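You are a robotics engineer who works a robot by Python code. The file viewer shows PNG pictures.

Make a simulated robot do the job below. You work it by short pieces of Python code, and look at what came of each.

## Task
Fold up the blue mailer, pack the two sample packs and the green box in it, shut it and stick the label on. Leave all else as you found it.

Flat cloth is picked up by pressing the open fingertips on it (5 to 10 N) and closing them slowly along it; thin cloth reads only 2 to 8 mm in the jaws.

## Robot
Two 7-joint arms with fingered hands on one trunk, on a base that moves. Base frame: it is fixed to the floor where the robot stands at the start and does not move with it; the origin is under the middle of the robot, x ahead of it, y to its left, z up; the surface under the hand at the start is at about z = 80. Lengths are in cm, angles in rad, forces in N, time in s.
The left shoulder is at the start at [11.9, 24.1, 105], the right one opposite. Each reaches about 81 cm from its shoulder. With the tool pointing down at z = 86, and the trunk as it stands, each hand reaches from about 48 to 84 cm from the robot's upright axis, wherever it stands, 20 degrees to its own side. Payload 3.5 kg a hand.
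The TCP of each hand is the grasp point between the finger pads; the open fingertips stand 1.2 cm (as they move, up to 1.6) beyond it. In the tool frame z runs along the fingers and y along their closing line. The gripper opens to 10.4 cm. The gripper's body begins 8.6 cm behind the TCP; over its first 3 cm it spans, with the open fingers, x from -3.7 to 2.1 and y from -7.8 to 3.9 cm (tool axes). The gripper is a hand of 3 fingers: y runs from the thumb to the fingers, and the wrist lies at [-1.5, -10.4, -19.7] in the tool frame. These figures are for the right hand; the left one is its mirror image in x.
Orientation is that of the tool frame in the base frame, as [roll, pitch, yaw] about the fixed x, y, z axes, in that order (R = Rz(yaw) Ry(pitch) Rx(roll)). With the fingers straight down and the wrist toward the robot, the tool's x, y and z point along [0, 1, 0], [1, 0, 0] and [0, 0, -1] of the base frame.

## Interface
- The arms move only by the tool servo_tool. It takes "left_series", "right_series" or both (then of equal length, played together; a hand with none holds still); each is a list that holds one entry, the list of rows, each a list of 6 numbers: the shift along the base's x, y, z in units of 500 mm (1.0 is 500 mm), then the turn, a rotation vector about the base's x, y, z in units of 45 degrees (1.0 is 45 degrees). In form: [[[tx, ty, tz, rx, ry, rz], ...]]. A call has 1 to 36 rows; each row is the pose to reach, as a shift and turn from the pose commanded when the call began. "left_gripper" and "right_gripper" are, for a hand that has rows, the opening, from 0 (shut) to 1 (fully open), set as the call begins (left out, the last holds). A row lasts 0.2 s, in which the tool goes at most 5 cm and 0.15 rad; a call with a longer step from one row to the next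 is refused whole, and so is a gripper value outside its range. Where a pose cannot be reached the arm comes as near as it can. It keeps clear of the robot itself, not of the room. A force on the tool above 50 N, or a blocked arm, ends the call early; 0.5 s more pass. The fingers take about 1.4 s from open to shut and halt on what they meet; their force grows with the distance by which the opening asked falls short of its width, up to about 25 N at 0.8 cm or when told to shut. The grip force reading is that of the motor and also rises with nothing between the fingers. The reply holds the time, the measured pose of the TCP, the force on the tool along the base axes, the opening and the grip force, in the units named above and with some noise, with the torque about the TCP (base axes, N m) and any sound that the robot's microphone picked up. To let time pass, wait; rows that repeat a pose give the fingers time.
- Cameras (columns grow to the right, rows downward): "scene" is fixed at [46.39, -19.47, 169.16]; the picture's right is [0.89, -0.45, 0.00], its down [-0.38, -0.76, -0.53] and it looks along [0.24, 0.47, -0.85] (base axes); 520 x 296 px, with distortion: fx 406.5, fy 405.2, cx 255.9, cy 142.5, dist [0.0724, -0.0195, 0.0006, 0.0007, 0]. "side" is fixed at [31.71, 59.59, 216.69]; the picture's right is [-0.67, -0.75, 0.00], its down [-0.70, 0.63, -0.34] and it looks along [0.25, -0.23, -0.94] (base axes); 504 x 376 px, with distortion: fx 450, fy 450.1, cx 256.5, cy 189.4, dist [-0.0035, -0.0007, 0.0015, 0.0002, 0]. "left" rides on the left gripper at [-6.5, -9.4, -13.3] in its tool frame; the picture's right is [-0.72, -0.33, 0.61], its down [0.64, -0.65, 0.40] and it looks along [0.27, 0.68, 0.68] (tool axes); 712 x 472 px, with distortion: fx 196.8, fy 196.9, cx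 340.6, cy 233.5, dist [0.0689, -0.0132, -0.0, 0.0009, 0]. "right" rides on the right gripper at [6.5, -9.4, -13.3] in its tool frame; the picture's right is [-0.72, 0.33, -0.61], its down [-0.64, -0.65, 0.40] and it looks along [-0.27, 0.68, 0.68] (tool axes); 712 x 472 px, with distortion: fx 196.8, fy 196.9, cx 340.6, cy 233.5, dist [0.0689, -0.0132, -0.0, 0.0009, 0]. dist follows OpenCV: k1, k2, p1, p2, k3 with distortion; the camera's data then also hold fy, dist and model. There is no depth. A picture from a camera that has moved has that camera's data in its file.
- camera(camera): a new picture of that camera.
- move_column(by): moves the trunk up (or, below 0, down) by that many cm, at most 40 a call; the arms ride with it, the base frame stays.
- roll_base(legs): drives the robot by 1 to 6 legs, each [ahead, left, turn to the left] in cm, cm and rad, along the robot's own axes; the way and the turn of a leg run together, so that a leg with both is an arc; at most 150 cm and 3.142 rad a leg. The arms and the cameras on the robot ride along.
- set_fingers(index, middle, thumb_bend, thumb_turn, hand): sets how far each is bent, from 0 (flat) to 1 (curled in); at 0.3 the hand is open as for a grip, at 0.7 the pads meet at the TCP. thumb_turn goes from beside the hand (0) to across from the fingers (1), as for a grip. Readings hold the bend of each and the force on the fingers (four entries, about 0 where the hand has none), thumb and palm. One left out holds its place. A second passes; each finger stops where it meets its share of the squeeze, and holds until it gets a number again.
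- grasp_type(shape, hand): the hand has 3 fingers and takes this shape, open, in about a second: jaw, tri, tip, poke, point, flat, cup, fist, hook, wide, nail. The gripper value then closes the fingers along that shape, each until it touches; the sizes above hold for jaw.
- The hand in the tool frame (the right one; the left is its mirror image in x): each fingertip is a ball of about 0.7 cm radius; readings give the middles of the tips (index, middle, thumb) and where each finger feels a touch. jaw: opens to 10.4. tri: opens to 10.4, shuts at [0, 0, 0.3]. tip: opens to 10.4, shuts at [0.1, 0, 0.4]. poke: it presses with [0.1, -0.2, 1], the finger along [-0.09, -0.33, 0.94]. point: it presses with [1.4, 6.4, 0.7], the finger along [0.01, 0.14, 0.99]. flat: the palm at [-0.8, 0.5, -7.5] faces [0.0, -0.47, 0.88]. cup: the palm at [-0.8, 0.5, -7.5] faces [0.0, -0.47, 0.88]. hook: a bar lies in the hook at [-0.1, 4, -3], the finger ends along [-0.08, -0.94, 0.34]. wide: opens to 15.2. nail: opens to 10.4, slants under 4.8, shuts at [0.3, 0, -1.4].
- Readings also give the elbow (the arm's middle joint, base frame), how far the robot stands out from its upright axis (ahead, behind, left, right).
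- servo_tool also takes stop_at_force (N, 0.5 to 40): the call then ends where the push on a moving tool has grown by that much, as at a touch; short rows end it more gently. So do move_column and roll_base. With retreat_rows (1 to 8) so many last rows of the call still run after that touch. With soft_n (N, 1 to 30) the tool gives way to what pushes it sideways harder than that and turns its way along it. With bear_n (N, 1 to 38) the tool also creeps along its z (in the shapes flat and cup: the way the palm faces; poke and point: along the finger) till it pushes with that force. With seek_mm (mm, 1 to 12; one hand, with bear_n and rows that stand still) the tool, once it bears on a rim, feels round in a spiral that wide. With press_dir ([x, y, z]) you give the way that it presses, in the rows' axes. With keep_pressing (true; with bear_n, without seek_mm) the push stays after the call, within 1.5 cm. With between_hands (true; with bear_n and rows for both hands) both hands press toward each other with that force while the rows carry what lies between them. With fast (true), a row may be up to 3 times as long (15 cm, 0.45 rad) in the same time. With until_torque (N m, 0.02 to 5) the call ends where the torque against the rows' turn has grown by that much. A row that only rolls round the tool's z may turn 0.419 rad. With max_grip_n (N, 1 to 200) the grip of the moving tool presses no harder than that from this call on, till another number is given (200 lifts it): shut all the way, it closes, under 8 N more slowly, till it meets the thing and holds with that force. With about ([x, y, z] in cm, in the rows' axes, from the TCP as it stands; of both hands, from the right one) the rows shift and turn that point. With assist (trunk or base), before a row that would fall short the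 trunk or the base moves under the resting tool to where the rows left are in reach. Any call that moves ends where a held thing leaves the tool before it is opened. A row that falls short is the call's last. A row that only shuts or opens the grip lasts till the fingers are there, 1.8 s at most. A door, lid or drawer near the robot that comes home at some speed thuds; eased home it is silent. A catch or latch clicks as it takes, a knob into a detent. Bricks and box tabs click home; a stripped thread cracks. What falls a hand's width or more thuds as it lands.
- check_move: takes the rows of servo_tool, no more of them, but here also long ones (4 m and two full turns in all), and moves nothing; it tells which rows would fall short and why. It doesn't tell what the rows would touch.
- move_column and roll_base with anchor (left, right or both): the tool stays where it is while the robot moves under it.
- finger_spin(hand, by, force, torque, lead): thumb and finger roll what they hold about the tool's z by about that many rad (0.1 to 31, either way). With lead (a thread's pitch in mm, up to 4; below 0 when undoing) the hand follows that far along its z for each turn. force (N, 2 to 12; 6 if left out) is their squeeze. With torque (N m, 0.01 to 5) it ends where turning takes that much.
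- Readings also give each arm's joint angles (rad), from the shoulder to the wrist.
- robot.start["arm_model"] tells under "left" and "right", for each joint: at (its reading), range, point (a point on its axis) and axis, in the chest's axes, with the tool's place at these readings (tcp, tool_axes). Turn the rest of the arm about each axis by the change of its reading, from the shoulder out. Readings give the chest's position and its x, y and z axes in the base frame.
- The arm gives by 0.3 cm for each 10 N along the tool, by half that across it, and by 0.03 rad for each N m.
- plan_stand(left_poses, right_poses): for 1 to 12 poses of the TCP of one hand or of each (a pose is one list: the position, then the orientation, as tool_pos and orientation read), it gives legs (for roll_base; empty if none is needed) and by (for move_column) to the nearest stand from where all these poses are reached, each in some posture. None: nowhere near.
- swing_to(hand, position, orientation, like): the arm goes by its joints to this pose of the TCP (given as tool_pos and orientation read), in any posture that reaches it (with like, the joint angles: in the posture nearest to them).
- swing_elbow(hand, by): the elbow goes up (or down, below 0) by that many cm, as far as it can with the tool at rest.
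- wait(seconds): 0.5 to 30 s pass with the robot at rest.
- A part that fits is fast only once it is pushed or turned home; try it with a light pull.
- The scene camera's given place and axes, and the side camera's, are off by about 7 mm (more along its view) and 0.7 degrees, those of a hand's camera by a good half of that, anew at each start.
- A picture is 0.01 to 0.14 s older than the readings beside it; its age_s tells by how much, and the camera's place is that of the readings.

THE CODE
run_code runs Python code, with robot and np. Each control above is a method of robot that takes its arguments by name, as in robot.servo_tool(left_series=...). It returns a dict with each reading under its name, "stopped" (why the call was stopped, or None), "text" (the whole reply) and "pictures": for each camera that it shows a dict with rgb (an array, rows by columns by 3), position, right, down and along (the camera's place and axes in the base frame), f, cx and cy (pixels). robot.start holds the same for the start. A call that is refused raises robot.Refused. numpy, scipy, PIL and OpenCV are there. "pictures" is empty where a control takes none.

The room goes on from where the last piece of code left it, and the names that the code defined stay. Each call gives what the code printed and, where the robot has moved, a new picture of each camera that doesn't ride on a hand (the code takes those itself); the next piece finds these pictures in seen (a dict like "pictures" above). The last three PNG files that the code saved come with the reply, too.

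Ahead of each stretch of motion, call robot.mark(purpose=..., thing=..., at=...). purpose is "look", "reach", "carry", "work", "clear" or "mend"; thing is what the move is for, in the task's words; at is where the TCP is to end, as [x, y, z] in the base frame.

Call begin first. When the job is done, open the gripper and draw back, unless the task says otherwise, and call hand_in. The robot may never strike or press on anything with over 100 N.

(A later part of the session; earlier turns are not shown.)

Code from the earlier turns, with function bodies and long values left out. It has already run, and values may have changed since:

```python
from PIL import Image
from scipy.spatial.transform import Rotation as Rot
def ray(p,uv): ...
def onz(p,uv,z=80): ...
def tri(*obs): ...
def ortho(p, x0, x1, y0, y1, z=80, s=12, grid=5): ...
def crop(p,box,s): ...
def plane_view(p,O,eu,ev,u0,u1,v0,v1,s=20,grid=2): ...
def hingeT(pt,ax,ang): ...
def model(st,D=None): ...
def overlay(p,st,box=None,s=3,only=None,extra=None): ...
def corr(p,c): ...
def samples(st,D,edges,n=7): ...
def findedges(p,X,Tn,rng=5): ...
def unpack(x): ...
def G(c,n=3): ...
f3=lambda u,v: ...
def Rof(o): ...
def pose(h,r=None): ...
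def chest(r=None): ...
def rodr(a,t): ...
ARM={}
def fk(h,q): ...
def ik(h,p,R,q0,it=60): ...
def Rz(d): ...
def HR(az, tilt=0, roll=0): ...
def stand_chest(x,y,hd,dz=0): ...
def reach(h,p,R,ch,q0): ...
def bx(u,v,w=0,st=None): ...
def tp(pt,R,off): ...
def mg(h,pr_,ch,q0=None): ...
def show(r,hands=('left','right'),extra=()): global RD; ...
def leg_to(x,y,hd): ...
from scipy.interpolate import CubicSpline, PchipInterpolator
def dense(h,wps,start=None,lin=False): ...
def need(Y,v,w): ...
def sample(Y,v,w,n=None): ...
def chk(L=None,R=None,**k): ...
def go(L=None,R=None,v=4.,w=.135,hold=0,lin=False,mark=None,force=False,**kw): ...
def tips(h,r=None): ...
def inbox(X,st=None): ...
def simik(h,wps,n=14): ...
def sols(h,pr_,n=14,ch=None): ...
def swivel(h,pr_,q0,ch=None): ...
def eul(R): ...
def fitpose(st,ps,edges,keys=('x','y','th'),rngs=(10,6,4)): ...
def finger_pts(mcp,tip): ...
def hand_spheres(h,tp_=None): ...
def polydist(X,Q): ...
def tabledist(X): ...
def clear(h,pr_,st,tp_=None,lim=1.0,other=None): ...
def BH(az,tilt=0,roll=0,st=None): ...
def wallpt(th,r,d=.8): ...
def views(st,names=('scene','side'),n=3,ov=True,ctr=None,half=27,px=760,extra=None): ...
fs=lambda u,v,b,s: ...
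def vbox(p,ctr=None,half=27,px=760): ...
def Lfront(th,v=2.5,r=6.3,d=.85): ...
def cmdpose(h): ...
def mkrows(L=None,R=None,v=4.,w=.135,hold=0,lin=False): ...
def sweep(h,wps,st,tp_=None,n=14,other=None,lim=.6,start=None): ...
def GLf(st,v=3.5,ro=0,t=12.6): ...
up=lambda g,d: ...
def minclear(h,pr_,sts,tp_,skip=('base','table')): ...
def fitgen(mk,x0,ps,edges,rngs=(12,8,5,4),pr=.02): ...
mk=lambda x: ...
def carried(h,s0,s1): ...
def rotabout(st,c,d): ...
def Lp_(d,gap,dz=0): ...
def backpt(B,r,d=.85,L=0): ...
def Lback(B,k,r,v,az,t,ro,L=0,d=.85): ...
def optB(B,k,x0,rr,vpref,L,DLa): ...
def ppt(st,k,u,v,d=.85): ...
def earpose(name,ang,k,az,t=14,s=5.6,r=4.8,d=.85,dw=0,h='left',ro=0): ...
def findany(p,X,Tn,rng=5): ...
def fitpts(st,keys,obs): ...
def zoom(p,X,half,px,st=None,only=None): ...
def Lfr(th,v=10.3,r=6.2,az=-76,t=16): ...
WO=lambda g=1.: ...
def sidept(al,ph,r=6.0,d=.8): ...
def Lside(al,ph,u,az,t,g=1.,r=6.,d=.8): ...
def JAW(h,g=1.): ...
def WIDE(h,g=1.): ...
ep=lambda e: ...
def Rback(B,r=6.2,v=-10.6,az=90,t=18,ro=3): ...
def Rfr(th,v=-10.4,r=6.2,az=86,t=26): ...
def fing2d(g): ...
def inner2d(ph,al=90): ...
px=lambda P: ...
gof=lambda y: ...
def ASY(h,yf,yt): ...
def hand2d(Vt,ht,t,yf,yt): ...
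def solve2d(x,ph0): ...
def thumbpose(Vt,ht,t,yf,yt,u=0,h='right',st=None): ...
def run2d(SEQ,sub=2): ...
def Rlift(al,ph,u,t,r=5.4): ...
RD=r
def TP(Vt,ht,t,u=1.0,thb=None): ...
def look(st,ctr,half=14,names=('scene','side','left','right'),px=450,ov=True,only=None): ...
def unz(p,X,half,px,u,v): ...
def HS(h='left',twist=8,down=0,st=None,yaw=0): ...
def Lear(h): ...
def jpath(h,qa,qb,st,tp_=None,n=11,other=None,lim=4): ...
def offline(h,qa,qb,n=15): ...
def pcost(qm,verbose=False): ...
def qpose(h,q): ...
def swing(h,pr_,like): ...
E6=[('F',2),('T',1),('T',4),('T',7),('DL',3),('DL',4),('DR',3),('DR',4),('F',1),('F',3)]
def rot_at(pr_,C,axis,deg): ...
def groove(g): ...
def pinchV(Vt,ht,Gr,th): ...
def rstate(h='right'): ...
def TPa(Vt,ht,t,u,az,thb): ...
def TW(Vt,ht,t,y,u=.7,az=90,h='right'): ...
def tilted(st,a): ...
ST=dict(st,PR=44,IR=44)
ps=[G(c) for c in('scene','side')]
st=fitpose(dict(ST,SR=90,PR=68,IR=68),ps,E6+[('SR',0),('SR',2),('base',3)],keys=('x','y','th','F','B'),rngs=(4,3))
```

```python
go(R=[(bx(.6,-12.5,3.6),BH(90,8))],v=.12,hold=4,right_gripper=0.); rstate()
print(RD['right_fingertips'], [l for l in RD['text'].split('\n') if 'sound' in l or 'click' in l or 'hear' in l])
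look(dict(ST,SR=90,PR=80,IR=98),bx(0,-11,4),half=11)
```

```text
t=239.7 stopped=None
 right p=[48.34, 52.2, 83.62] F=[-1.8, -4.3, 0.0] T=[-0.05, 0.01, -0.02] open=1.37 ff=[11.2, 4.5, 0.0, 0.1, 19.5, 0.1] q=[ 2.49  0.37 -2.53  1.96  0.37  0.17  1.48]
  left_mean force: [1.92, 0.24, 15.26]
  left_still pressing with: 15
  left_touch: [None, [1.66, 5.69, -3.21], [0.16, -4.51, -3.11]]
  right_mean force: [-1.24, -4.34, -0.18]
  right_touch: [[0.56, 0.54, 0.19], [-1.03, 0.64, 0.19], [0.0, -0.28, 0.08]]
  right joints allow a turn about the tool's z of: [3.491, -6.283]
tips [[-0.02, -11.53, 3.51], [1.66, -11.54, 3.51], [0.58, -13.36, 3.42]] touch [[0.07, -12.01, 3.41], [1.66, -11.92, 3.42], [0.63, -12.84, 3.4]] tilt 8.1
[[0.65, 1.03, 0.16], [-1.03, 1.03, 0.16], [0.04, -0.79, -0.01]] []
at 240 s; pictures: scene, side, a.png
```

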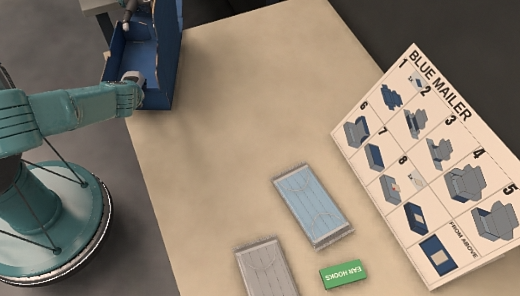

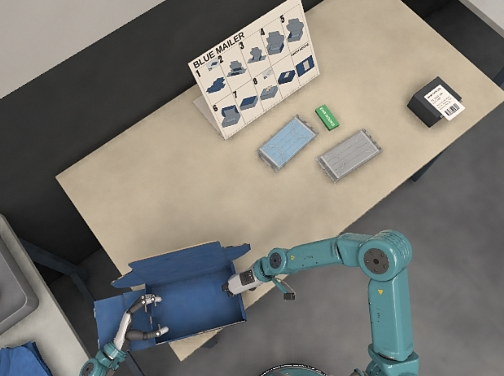

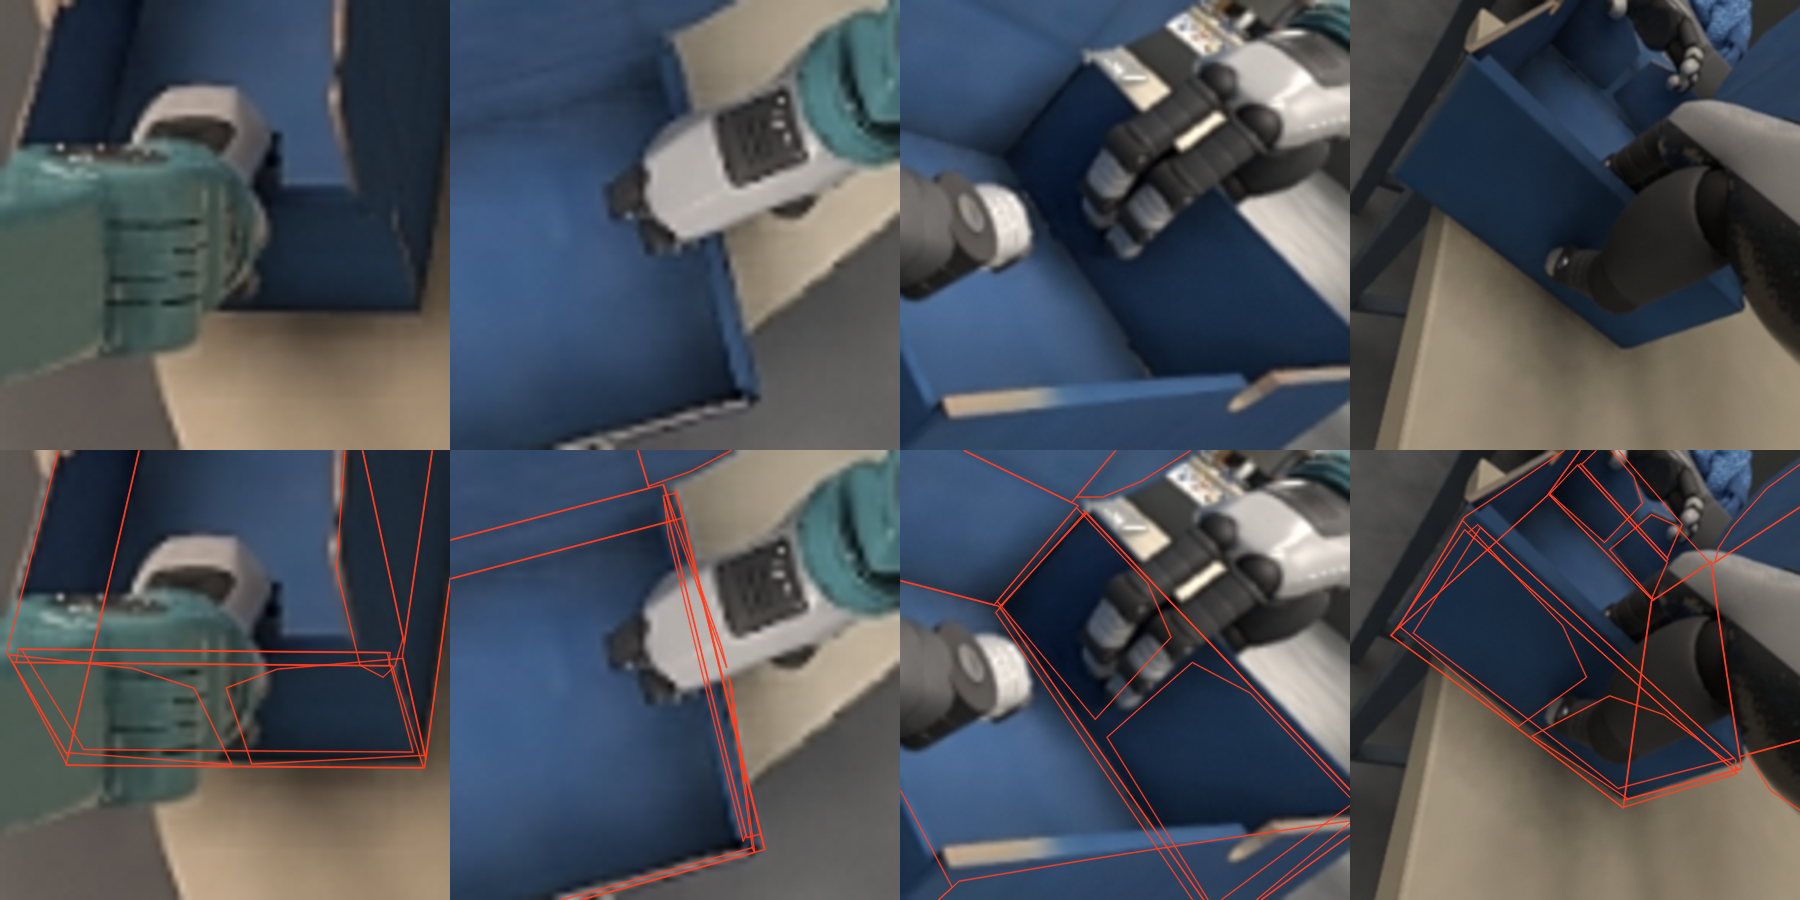

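```python
def snd(): print('sound:',[l for l in RD['text'].split('\n') if any(w in l.lower() for w in('sound','click','hear','micro','thud'))])
go(R=[(bx(.6,-12.8,2.8),BH(90,4))],v=.15,w=.02,hold=2); rstate(); snd()
print(RD['right_fingertips'])
ps=look(dict(ST,SR=90,PR=90,IR=90),bx(0,-11,4),half=11)
Image.fromarray(zoom(ps[2],bx(0,-12,2),9,900,None)).save('b.png')
```

```text
t=242.0 stopped=None
 right p=[48.34, 52.16, 83.3] F=[0.4, 2.5, 9.4] T=[0.09, 0.02, 0.05] open=1.22 ff=[14.4, 8.1, 0.0, 0.1, 20.1, 0.0] q=[ 2.52  0.31 -2.56  1.95  0.3   0.19  1.59]
  left_mean force: [2.21, -0.68, 15.07]
  left_still pressing with: 15
  left_touch: [None, [1.53, 5.72, -3.25], [0.04, -4.54, -3.12]]
  right_mean force: [-0.04, 2.78, 8.59]
  right_touch: [[0.58, 0.73, 0.29], [-1.12, 0.73, 0.03], [0.08, -0.28, 0.08]]
  right joints allow a turn about the tool's z of: [3.491, -6.109]
tips [[-0.01, -11.46, 3.01], [1.66, -11.52, 3.14], [0.53, -13.32, 3.0]] touch [[0.06, -11.86, 2.97], [1.76, -11.88, 3.24], [0.57, -12.89, 3.1]] tilt 5.0
sound: []
[[0.65, 1.14, 0.29], [-1.02, 1.08, 0.16], [0.12, -0.72, 0.14]]
at 242 s; pictures: scene, side, a.png, b.png
```

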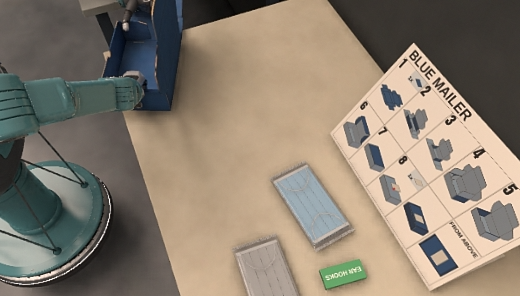

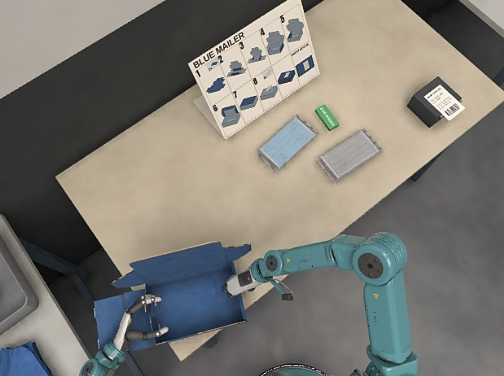

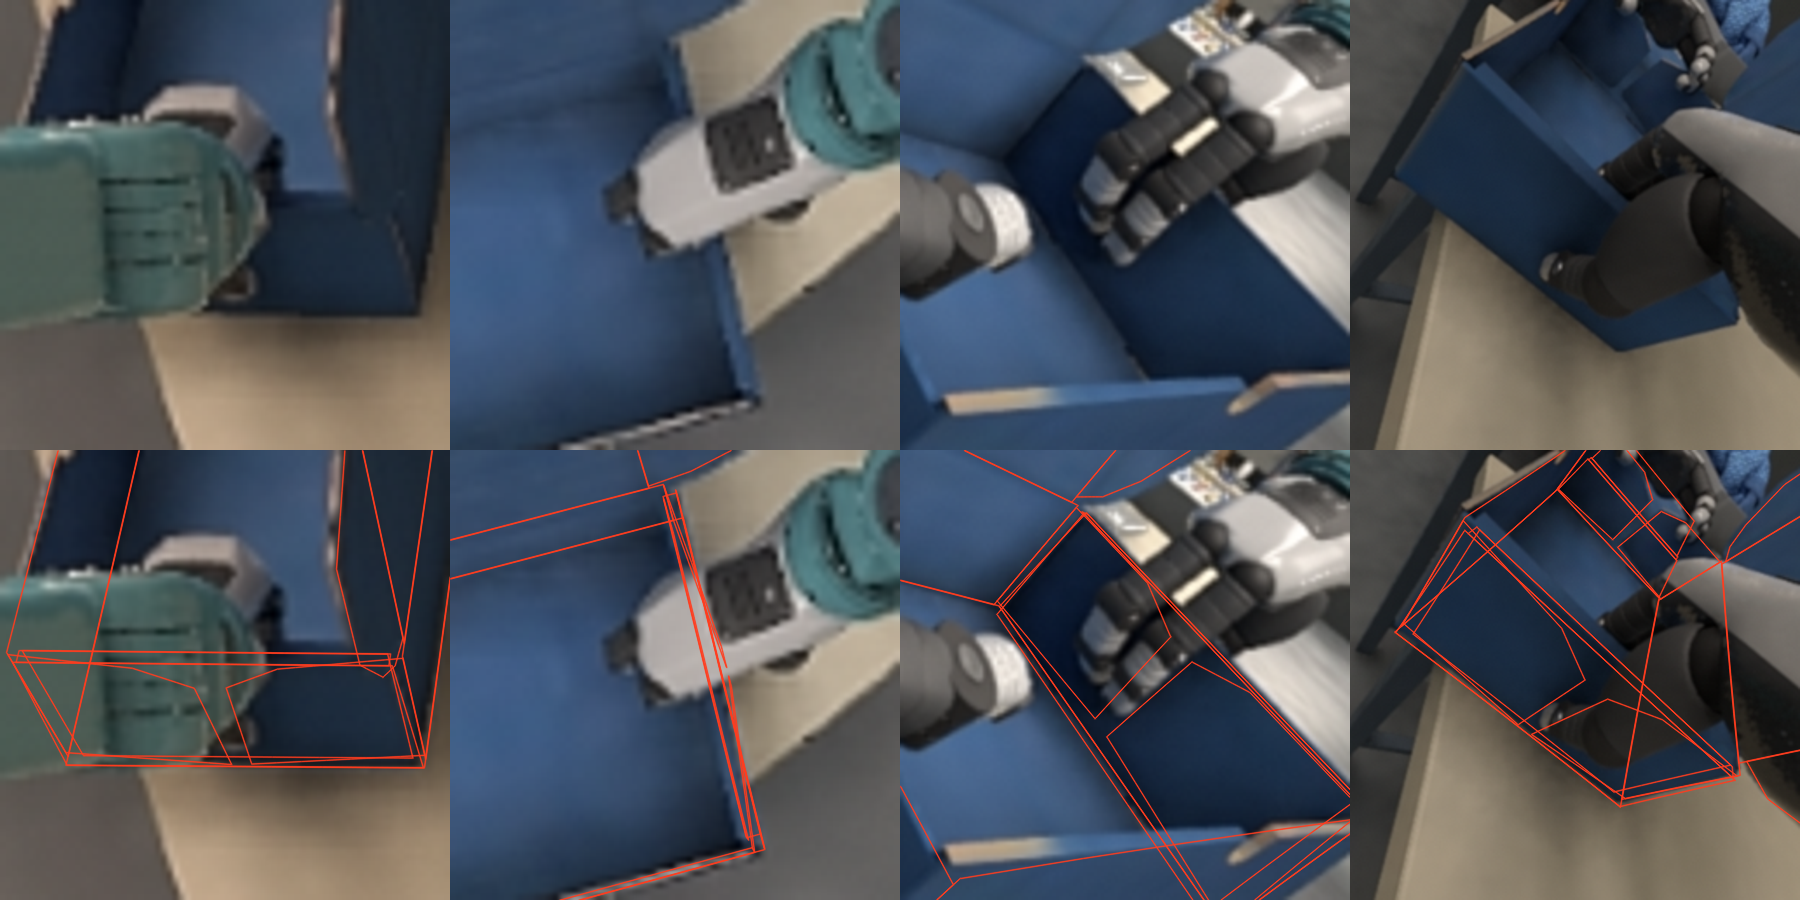

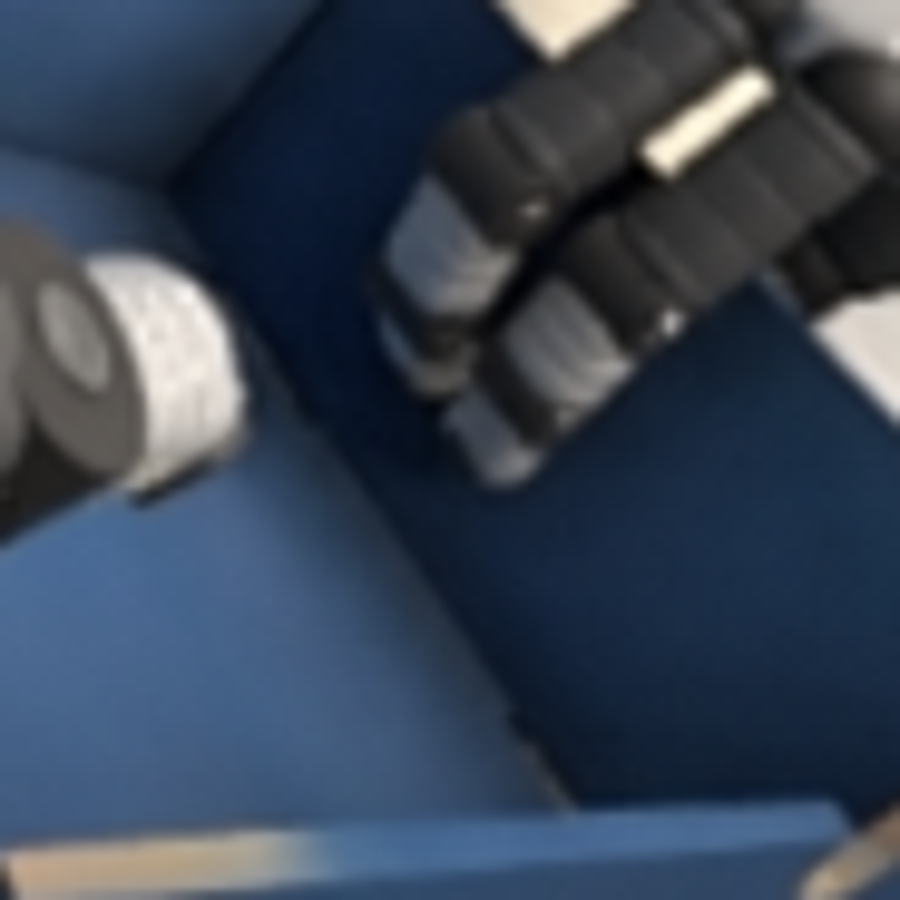

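```python
ps=[G(c,8) for c in('scene','side','left','right')]
def bright(im,g=.55): return (255*(im/255.)**g).astype(np.uint8)
Image.fromarray(np.hstack([bright(zoom(ps[1],bx(0,-12,4),10,800,None)),bright(zoom(ps[2],bx(0,-12,2),10,800,None))])).save('a.png')
Image.fromarray(np.hstack([bright(zoom(ps[3],bx(-6,-12.5,6),5,800,None)),bright(zoom(ps[0],bx(5,-12,5),6,800,None))])).save('b.png')
print(inbox(ps[2]['position'],ST),inbox(ps[3]['position'],ST))
```

```text
[-11.55  21.98  14.56] [ -5.94 -23.71  15.89]
at 242 s; pictures: a.png, b.png
```

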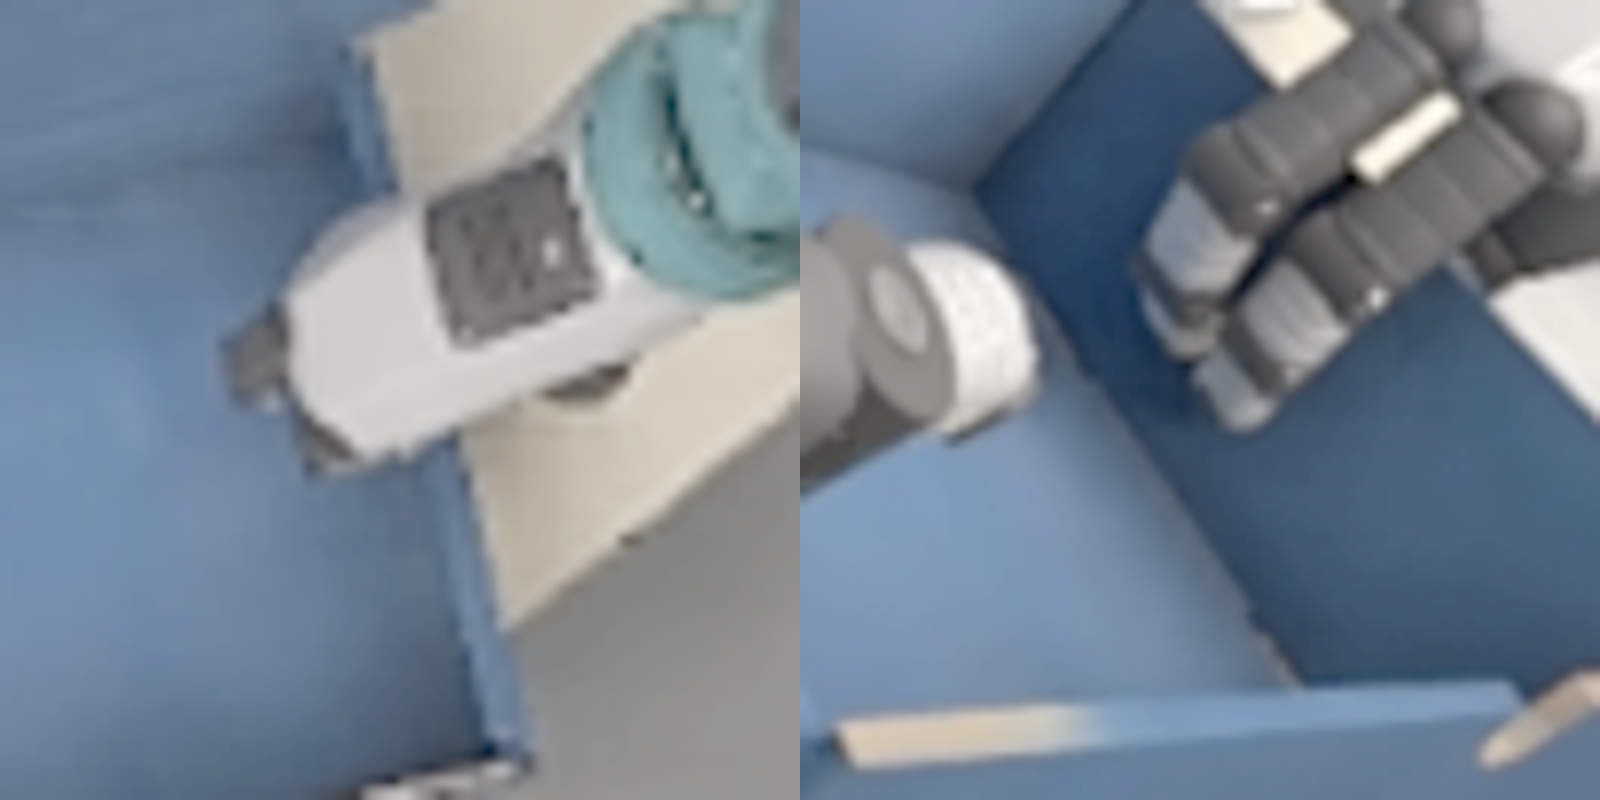

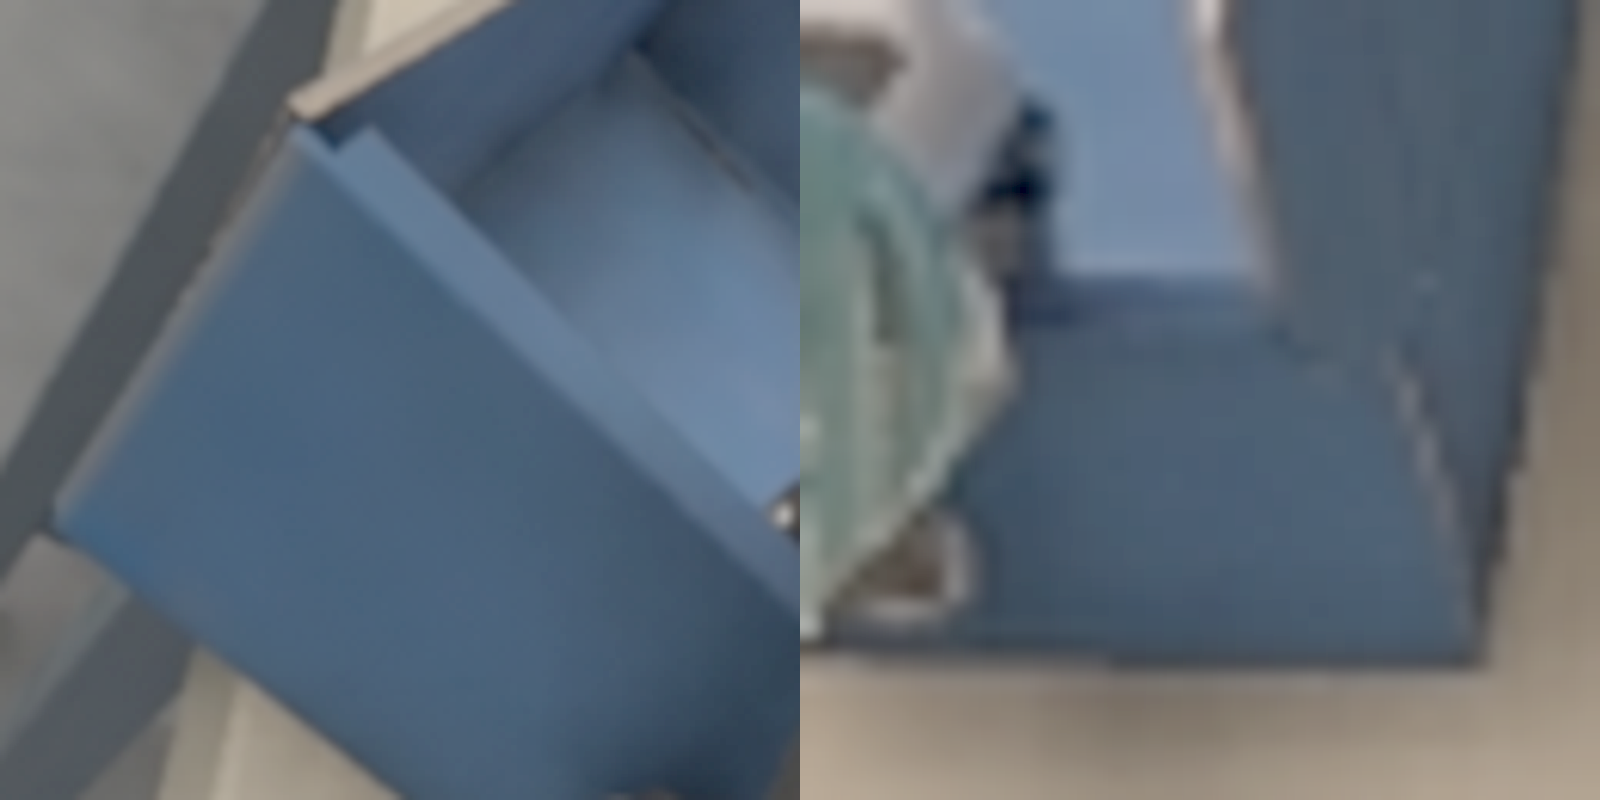

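```python
p,R=cmdpose('right'); V=bx(0,1,0)-bx(0,0,0); U=bx(1,0,0)-bx(0,0,0)
go(R=[(p+[0,0,-1.3]-.1*V,R)],v=.35,hold=2); rstate(); snd()
print(RD['right_fingertips'])
ps=[G(c,6) for c in('left','right')]
Image.fromarray(np.hstack([bright(zoom(ps[0],bx(0,-12,2),10,800,None)),bright(zoom(ps[1],bx(-6,-12.5,6),5,800,None))])).save('a.png')
```

```text
t=243.7 stopped=None
 right p=[48.27, 52.11, 83.19] F=[0.0, -1.6, 30.9] T=[0.08, -0.04, 0.0] open=1.21 ff=[18.2, 8.0, 0.0, 0.0, 27.5, 0.0] q=[ 2.52  0.31 -2.56  1.95  0.3   0.18  1.58]
  left_mean force: [3.54, -0.58, 15.27]
  left_still pressing with: 15
  left_touch: [None, [1.71, 5.77, -3.25], [0.12, -4.49, -3.09]]
  right_mean force: [-0.34, -1.28, 31.21]
  right_touch: [[0.73, 0.81, 0.29], [-1.07, 0.75, 0.24], [0.04, -0.19, 0.11]]
  right joints allow a turn about the tool's z of: [3.491, -6.283]
  heard: click, click
tips [[-0.17, -11.51, 2.89], [1.56, -11.45, 3.0], [0.52, -13.27, 2.97]] touch [[-0.12, -11.86, 2.86], [1.68, -11.92, 2.92], [0.57, -12.87, 2.96]] tilt 4.8
sound: ['heard: click, click']
[[0.77, 1.16, 0.29], [-0.96, 1.23, 0.2], [0.09, -0.59, 0.07]]
at 244 s; pictures: scene, side, a.png
```

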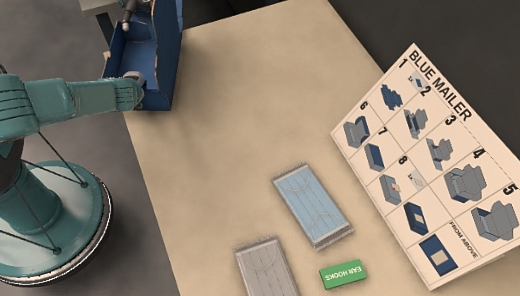

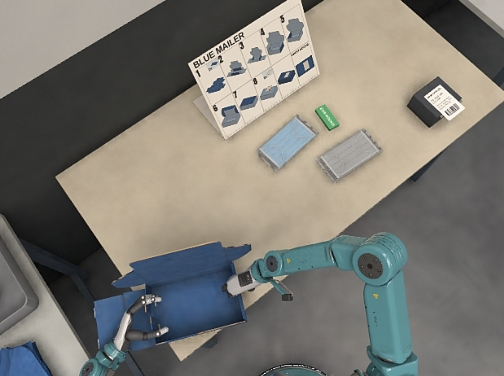

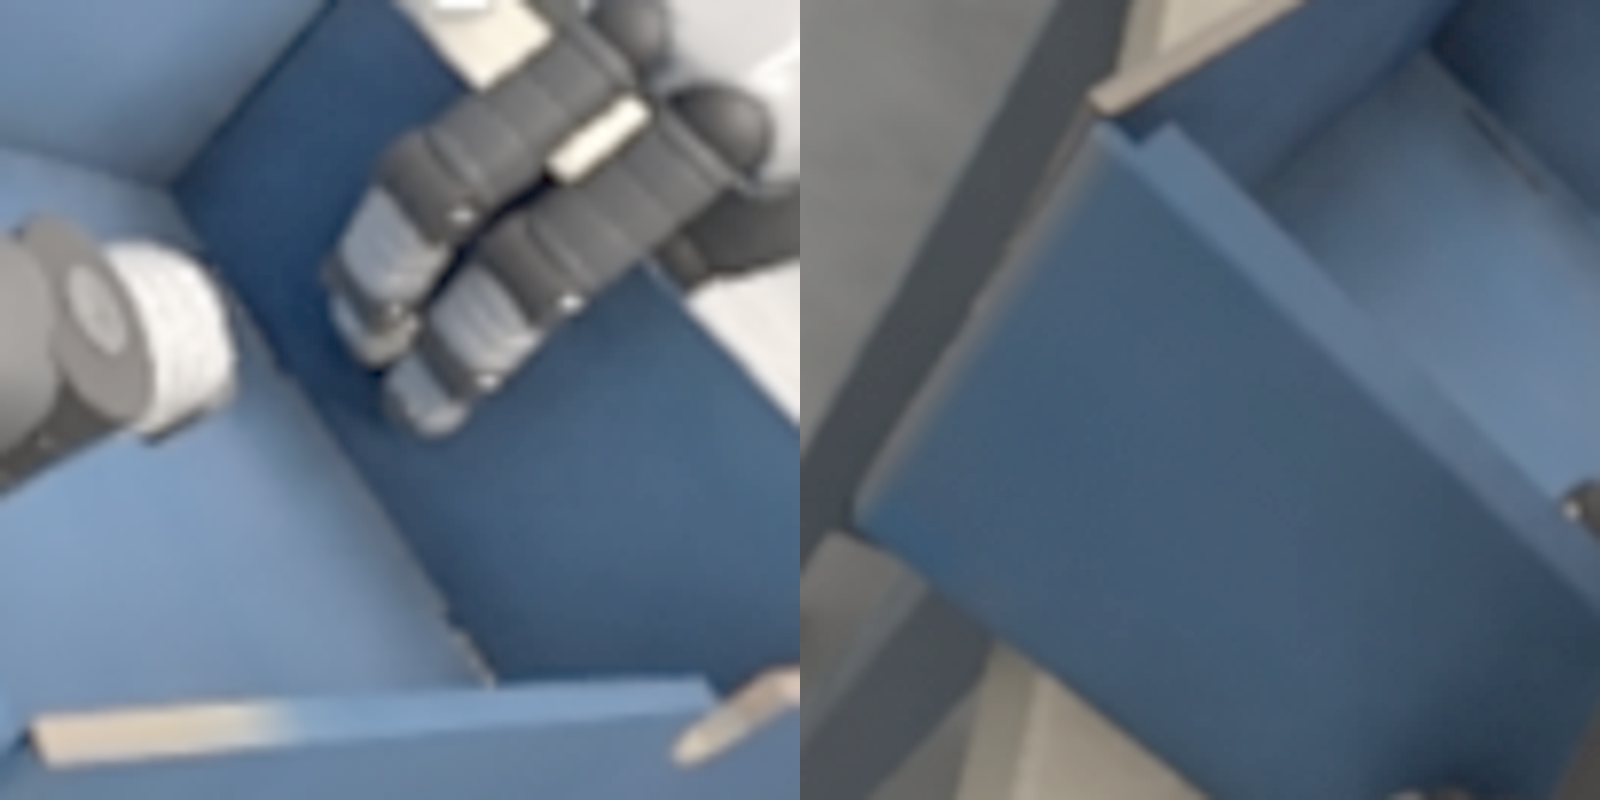

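```python
ST=dict(ST,SR=90,PR=90,IR=90,BR=90,FR=90)
def FT(Vf,hf,t,y,u,st,h='left',az=90):   # middle of the two fingertips at (Vf,hf)
    sv=1 if h=='left' else -1; T_=WIDE(h,gof(y)); return tp(bx(u,sv*Vf,hf,st),BH(-sv*az,t,0,st),(T_[0]+T_[1])/2)
qL=np.array([1.31,0.77,-1.07,1.02,-0.35,1.61,1.46]); qR=np.array(RD['right_joint angles'])
def track(h,poses,ch,q):
    o=[]
    for P in poses:
        q,e,m_,pts=reach(h,*P,ch,q); o.append('%.2f(j%d)'%(m_,1+np.minimum(q-ARM[h]['lo'],ARM[h]['hi']-q).argmin()) if e<.5 else 'X%.0f'%e)
    return o,q
for (bxx,byy,th),(sx,sy,hd) in [((58,40,0),(3,44,-6)),((58,40,0),(6,44,-6)),((57,40,0),(5,40,0)),((57,40,0),(6,48,-10)),((57,40,5),(6,46,-6)),((57,40,-3),(6,50,-14))]:
    s=dict(ST,x=bxx,y=byy,th=th); ch=stand_chest(sx,sy,hd)
    Lp=[FT(28.5,7,32,4.7,0,s),FT(22,11.5,45,4.7,0,s),FT(13.7,14.3,50,4.7,0,s),FT(7.3,11.4,47,4.7,0,s),FT(5.8,9.1,32,4.7,0,s),(bx(0,12.5,3.3,s),BH(-90,6,0,s))]
    print((bxx,byy,th),(sx,sy,hd),'L',track('left',Lp,ch,qL)[0],'R',track('right',[(bx(.6,-12.5,3.1,s),BH(90,t,0,s)) for t in(5,15)],ch,qR)[0])
```

```text
(58, 40, 0) (3, 44, -6) L ['0.61(j6)', '0.75(j6)', '0.91(j4)', '0.86(j4)', '0.80(j4)', '0.67(j7)'] R ['0.92(j6)', '0.92(j6)']
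(58, 40, 0) (6, 44, -6) L ['0.67(j6)', '0.81(j6)', '0.77(j4)', '0.72(j4)', '0.66(j4)', '0.58(j7)'] R ['0.87(j7)', '0.96(j4)']
(57, 40, 0) (5, 40, 0) L ['0.53(j6)', '0.68(j6)', '0.92(j6)', '0.85(j4)', '0.79(j4)', '0.72(j7)'] R ['0.74(j7)', '0.81(j4)']
(57, 40, 0) (6, 48, -10) L ['0.83(j6)', '0.75(j4)', '0.62(j4)', '0.59(j4)', '0.54(j4)', '0.42(j7)'] R ['0.90(j6)', '0.90(j6)']
(57, 40, 5) (6, 46, -6) L ['0.76(j4)', '0.66(j4)', '0.55(j4)', '0.54(j4)', '0.50(j4)', '0.31(j7)'] R ['0.87(j6)', '0.86(j6)']
(57, 40, -3) (6, 50, -14) L ['0.80(j6)', '0.77(j4)', '0.63(j4)', '0.60(j4)', '0.55(j4)', '0.44(j7)'] R ['0.91(j6)', '0.90(j6)']
at 244 s; pictures: none, as the robot has not moved
```

```python
ps=[G(c,5) for c in('scene','side')]
E9=E6+[('DR',2),('SR',1),('base',3),('SL',0),('SL',2)]
st=fitpose(dict(ST,F=88,B=88),ps,E9,keys=('x','y','th','F','B'),rngs=(3,3)); 
print(inbox(pose('right')[0],st),inbox(pose('right')[0],ST))
S1=dict(ST,x=1.45+52*np.cos(.243),y=67-52*np.sin(.243),th=-13.9,SL=32)
def relpose(h,s0,s1,dz=0):
    p,R=pose(h); dR=Rz(s1['th']-s0['th']); return np.array([s1['x'],s1['y'],dz])+dR@(p-np.array([s0['x'],s0['y'],0])),dR@R
def mix(a,b,w): return dict(b,**{k:a[k]*(1-w)+b[k]*w for k in('x','y','th')})
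pL,RLn=pose('left')
L0=[(pL+[0,0,4.5],RLn)]; R0p=[relpose('right',ST,ST,.15)]
PL3=FT(31,12.5,32,4.7,0,S1)
Rm=Rot.from_rotvec(.45*Rot.from_matrix(PL3[1]@RLn.T).as_rotvec()).as_matrix()@RLn
L1=[L0[0],(bx(-1,20,15.5,mix(ST,S1,.5)),Rm),PL3]
R1=[R0p[0],relpose('right',ST,mix(ST,S1,.5),.3),relpose('right',ST,S1,.3)]
def twopaths(L,R,n):
    # both hands pass their waypoints at the same rows; n = rows per leg
    o={}
    for h,w in(('left',L),('right',R)):
        p0,R0_=cmdpose(h); Y=np.array([np.zeros(6)]+[np.r_[x[0]-p0,Rot.from_matrix(x[1]@R0_.T).as_rotvec()] for x in w]); k=np.r_[0,np.cumsum(n)]
        Z=PchipInterpolator(k,Y)(np.arange(1,k[-1]+1)); d=np.diff(np.vstack([np.zeros(6),Z]),axis=0)
        print(h,'max step %.1f cm %.3f rad'%(np.linalg.norm(d[:,:3],axis=1).max(),np.linalg.norm(d[:,3:],axis=1).max()))
        o[h+'_series']=[np.c_[Z[:,:3]/50,Z[:,3:]/(np.pi/4)].tolist()]
    return o
def rowposes(a,h):
    p0,R0_=cmdpose(h); return [(p0+np.array(r[:3])*50,Rot.from_rotvec(np.array(r[3:])*np.pi/4).as_matrix()@R0_) for r in a[h+'_series'][0]]
a=twopaths(L1,R1,[3,9,11]); print(robot.check_move(**a)['text'])
for i,(PL_,PR_) in enumerate(zip(rowposes(a,'left'),rowposes(a,'right'))):
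    w=np.clip((np.degrees(np.arctan2(PR_[1][1,1],PR_[1][0,1]))-90-ST['th'])/(S1['th']-ST['th']),0,1)
    if i%2==0: print(i,round(w,2),clear('left',PL_,mix(ST,S1,w),WIDE('left',.5),lim=1.5))
print(track('left',rowposes(a,'left'),chest(),RD['left_joint angles']))
```

```text
n [19, 56] med 0.18 {'x': 53.56, 'y': 63.8, 'z': 80.1, 'th': -27.48, 'F': 88.25, 'B': 88.38, 'LID': -0.35, 'DL': 8, 'BL': 88, 'FL': 84, 'SL': 15, 'PL': 2, 'IL': 2, 'BR': 90, 'FR': 90, 'SR': 90, 'PR': 90, 'IR': 90}
[  0.7  -12.81   3.09] [  0.6  -12.69   3.09]
left max step 2.2 cm 0.103 rad
right max step 0.8 cm 0.017 rad
every row is in reach
left fingertips at the last pose, as now bent (base frame): [[58.7, 85.1, 92.3], [60.2, 84.7, 92.4], [60.1, 92.0, 88.0]]
right fingertips at the last pose, as now bent (base frame): [[49.0, 43.3, 83.3], [50.7, 43.0, 83.4], [49.2, 41.5, 83.4]]
0 0.01 {'FL:thumb': 1.0, 'BL:middle': 1.2, 'IL:palm': 0.4, 'IL:wrist': -3.6}
2 0.01 {'IL:wrist': -1.9}
4 0.05 {'IL:wrist': -0.5}
6 0.17 {}
8 0.31 {}
10 0.45 {}
12 0.56 {}
14 0.65 {}
16 0.75 {}
18 0.84 {}
20 0.93 {}
22 1.0 {}
(['0.70(j7)', '0.64(j7)', '0.60(j7)', '0.58(j7)', '0.57(j7)', '0.58(j7)', '0.60(j7)', '0.62(j7)', '0.66(j7)', '0.70(j7)', '0.74(j7)', '0.78(j7)', '0.82(j6)', '0.77(j6)', '0.72(j6)', '0.67(j6)', '0.63(j6)', '0.58(j6)', '0.54(j6)', '0.51(j6)', '0.48(j6)', '0.45(j6)', '0.42(j6)'], array([ 1.65,  1.18, -1.39,  1.15, -0.44,  1.58,  1.53]))
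at 244 s; pictures: scene, side
```

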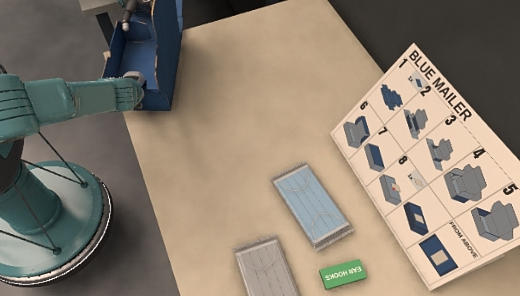

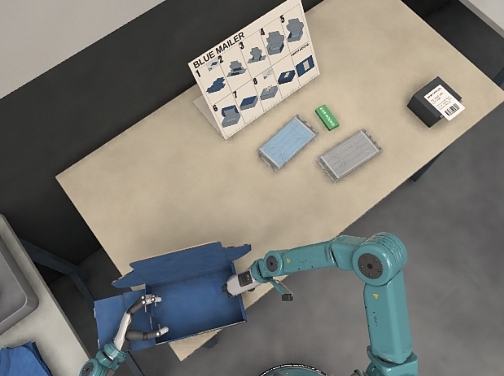

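```python
ST=dict(ST,x=53.5,y=63.75,th=-27.1)
R1=[relpose('right',ST,ST,.15),relpose('right',ST,mix(ST,S1,.5),.3),relpose('right',ST,S1,.3)]
a=twopaths(L1,R1,[3,7,8])
robot.mark(purpose='carry',thing='blue mailer: slide it fully onto the table',at=[round(float(x),1) for x in R1[-1][0]])
show(robot.servo_tool(**a,left_gripper=gof(4.7))); snd()
ps=[G(c) for c in('scene','side')]
st=fitpose(dict(S1,F=86,B=86,BL=80,FL=80),ps,E9+[('IL',1),('IL',0),('IL',2)],keys=('x','y','th','F','B','SL'),rngs=(12,8,5,3))
look(st,bx(0,5,7,st),half=26)
```

```text
left max step 2.2 cm 0.133 rad
right max step 1.0 cm 0.022 rad
t=248.4 stopped=None
 left p=[60.14, 88.73, 90.35] F=[-0.8, -0.4, -0.6] T=[0.01, -0.01, 0.01] open=7.99 ff=[0.0, 0.0, 0.0, 0.1, 0.1, 0.0] q=[ 1.69  1.2  -1.46  1.19 -0.41  1.55  1.52]
 right p=[49.46, 42.09, 83.64] F=[0.7, -1.0, 0.1] T=[0.02, -0.02, 0.0] open=1.09 ff=[13.6, 6.5, 0.0, 0.0, 20.0, 0.0] q=[ 2.38  0.61 -2.45  1.7  -0.27  0.66  1.71]
  right_touch: [[0.72, 0.69, 0.3], [-1.1, 0.71, 0.16], [0.22, -0.15, 0.07]]
  left joints allow a turn about the tool's z of: [0.698, -1.222]
  right joints allow a turn about the tool's z of: [0.349, -5.411]
sound: []
n [42, 81] med 0.49 {'x': 51.96, 'y': 54.79, 'z': 80.1, 'th': -13.04, 'F': 84.95, 'B': 88.77, 'LID': -0.35, 'DL': 8, 'BL': 80, 'FL': 80, 'SL': 5.4, 'PL': 2, 'IL': 2, 'BR': 90, 'FR': 90, 'SR': 90, 'PR': 90, 'IR': 90}
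at 248 s; pictures: scene, side, a.png
```

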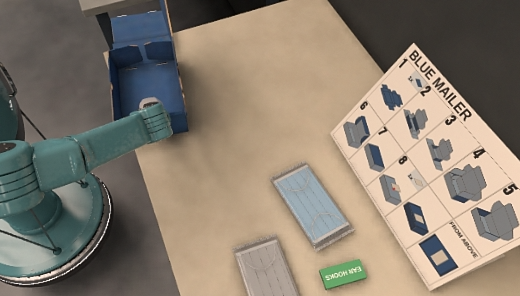

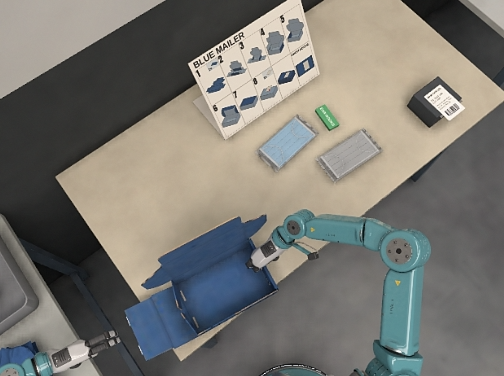

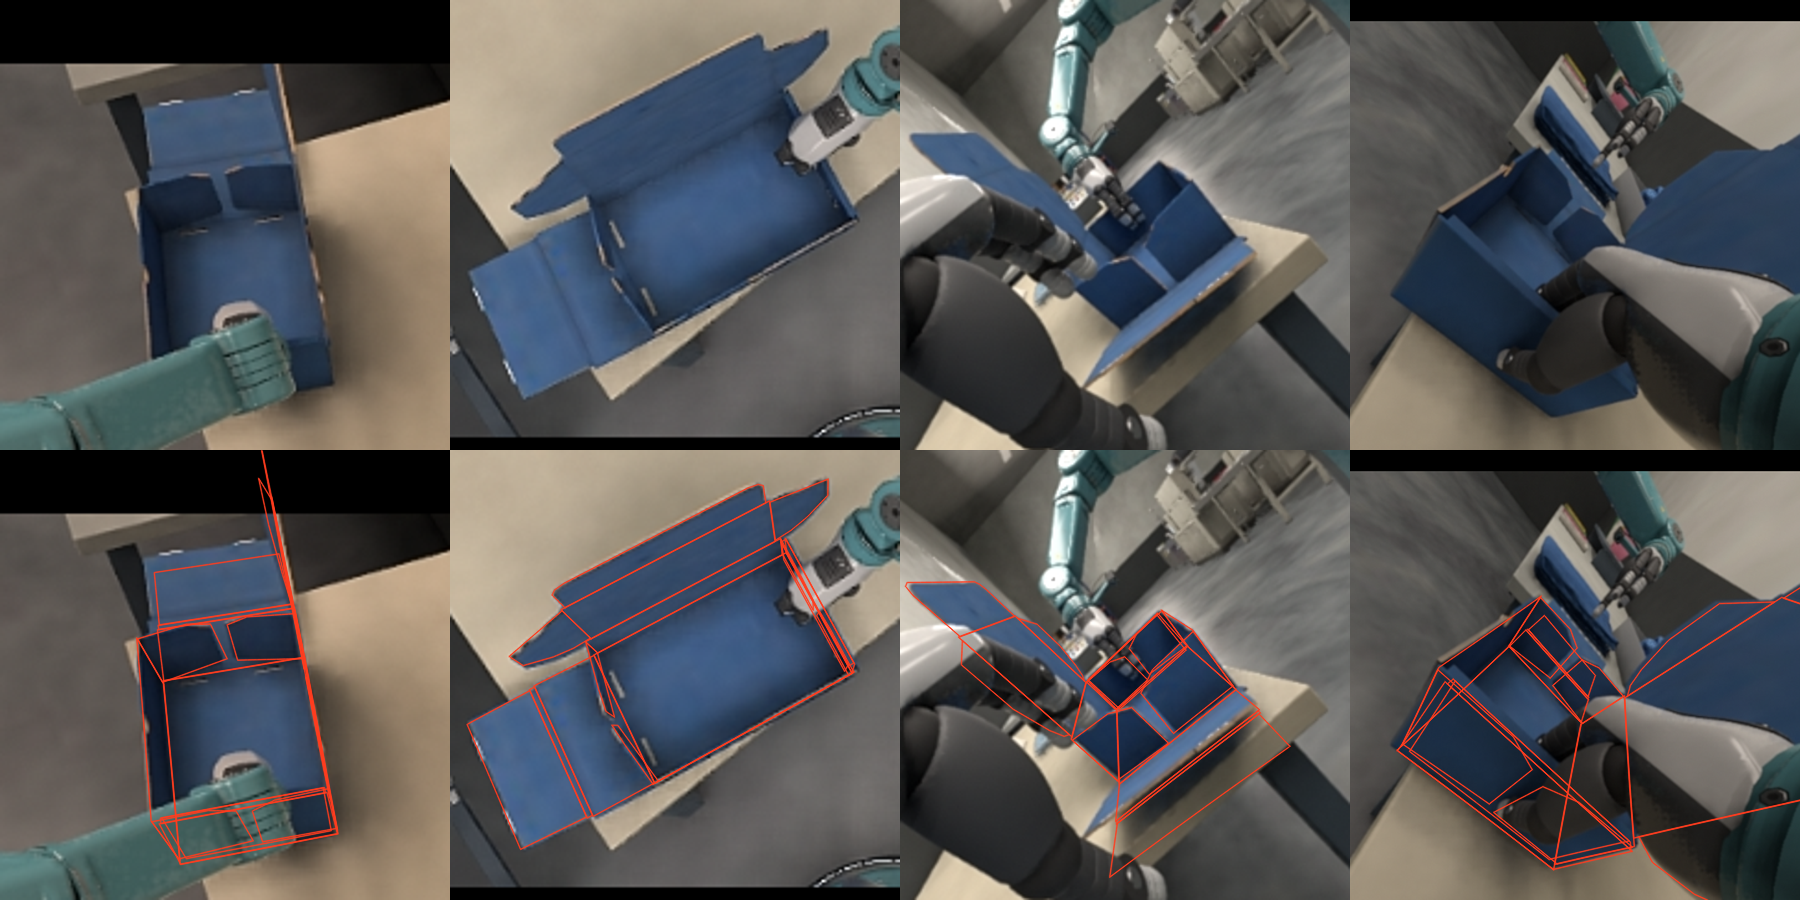

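```python
ps=[G(c) for c in('scene','side','left','right')]
st2=fitpose(dict(st,SL=20),ps[:2],E9+[('IL',1),('IL',0),('IL',2),('FL',1),('FL',2),('FL',3),('BL',1),('BL',2),('BL',3)],keys=('x','y','th','F','B','SL','PL','FL','BL'),rngs=(5,4,3))
look(st2,bx(0,18,5,st2),half=16)
W,_=model(st2); print([inbox(x,st2).round(2) for x in W['IL']]); print(inbox(pose('right')[0],st2))
```

```text
n [42, 82] med 0.45 {'x': 52.04, 'y': 54.76, 'z': 80.1, 'th': -13.08, 'F': 84.25, 'B': 88.96, 'LID': -0.35, 'DL': 8, 'BL': 79.87, 'FL': 80.0, 'SL': -2.46, 'PL': 22.18, 'IL': 2, 'BR': 90, 'FR': 90, 'SR': 90, 'PR': 90, 'IR': 90}
[array([-7.88, 21.1 , -0.11]), array([-7.58, 28.29,  2.75]), array([ 7.58, 28.29,  2.75]), array([ 7.88, 21.1 , -0.11])]
[  0.35 -12.93   3.54]
at 248 s; pictures: a.png
```

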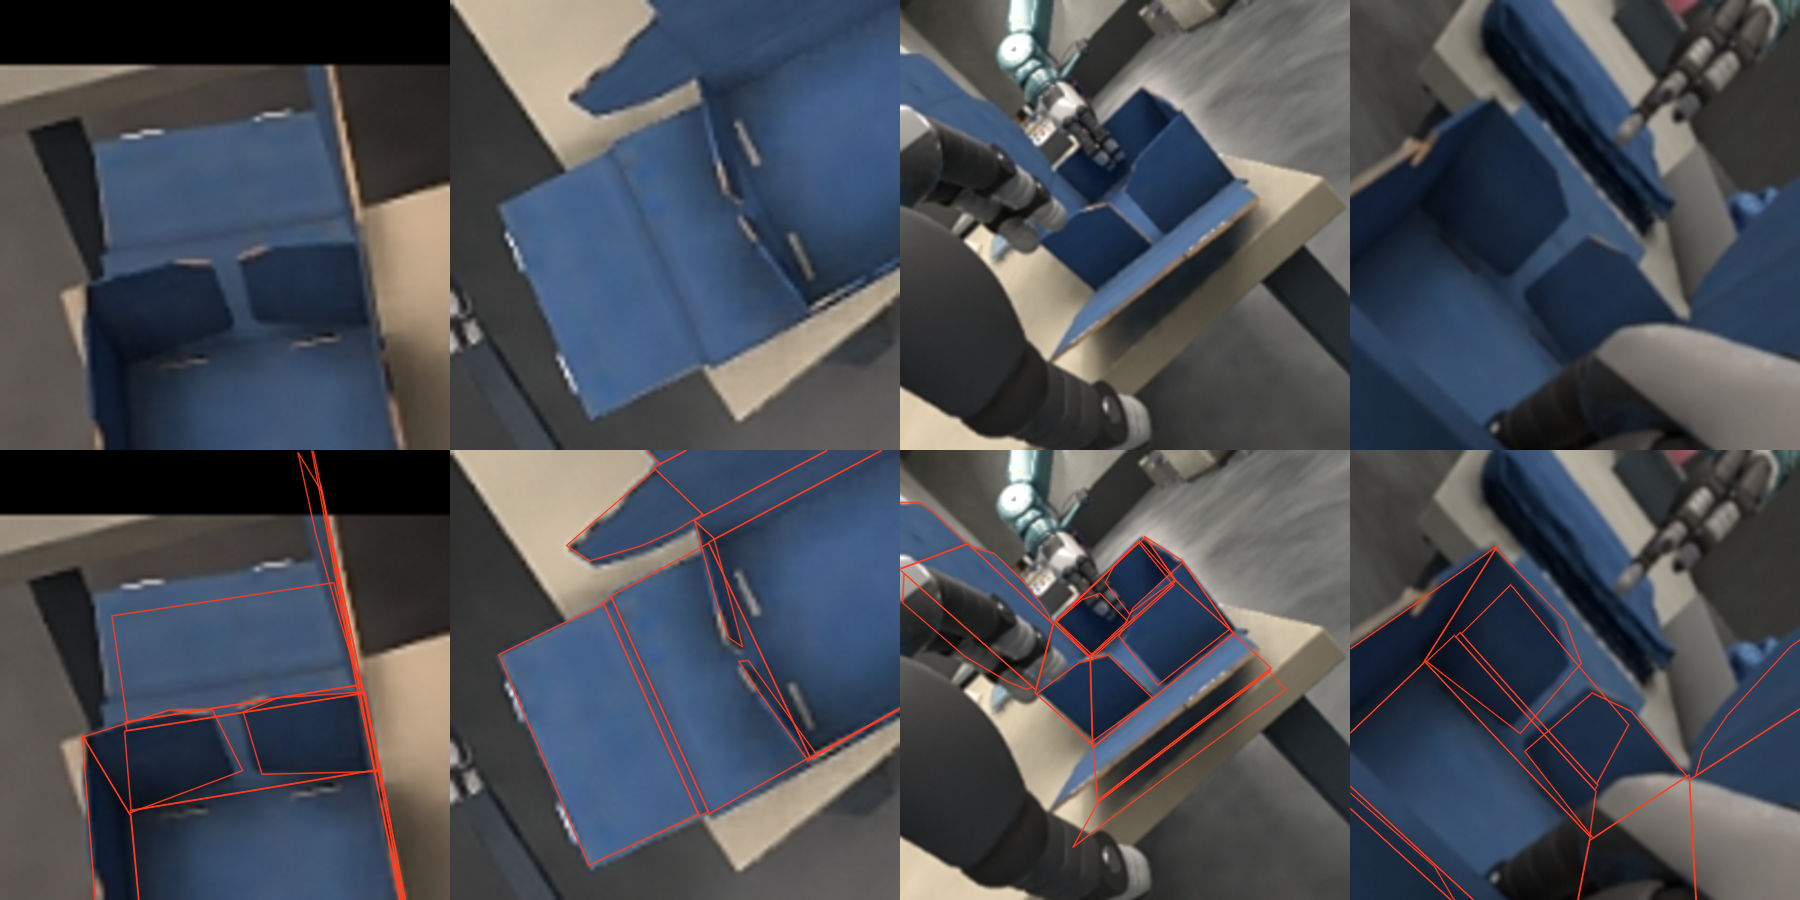

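```python
base_=dict(st2,PL=0,IL=0,F=85.5,B=88.5)
ims=[np.vstack([zoom(p,bx(0,24,5,base_),12,450,dict(base_,SL=a_),['SL','IL','PL']) for p in(ps[0],ps[2])]) for a_ in(18,22,26,30)]
Image.fromarray(np.hstack(ims)).save('a.png')
```

```text
at 248 s; pictures: a.png
```

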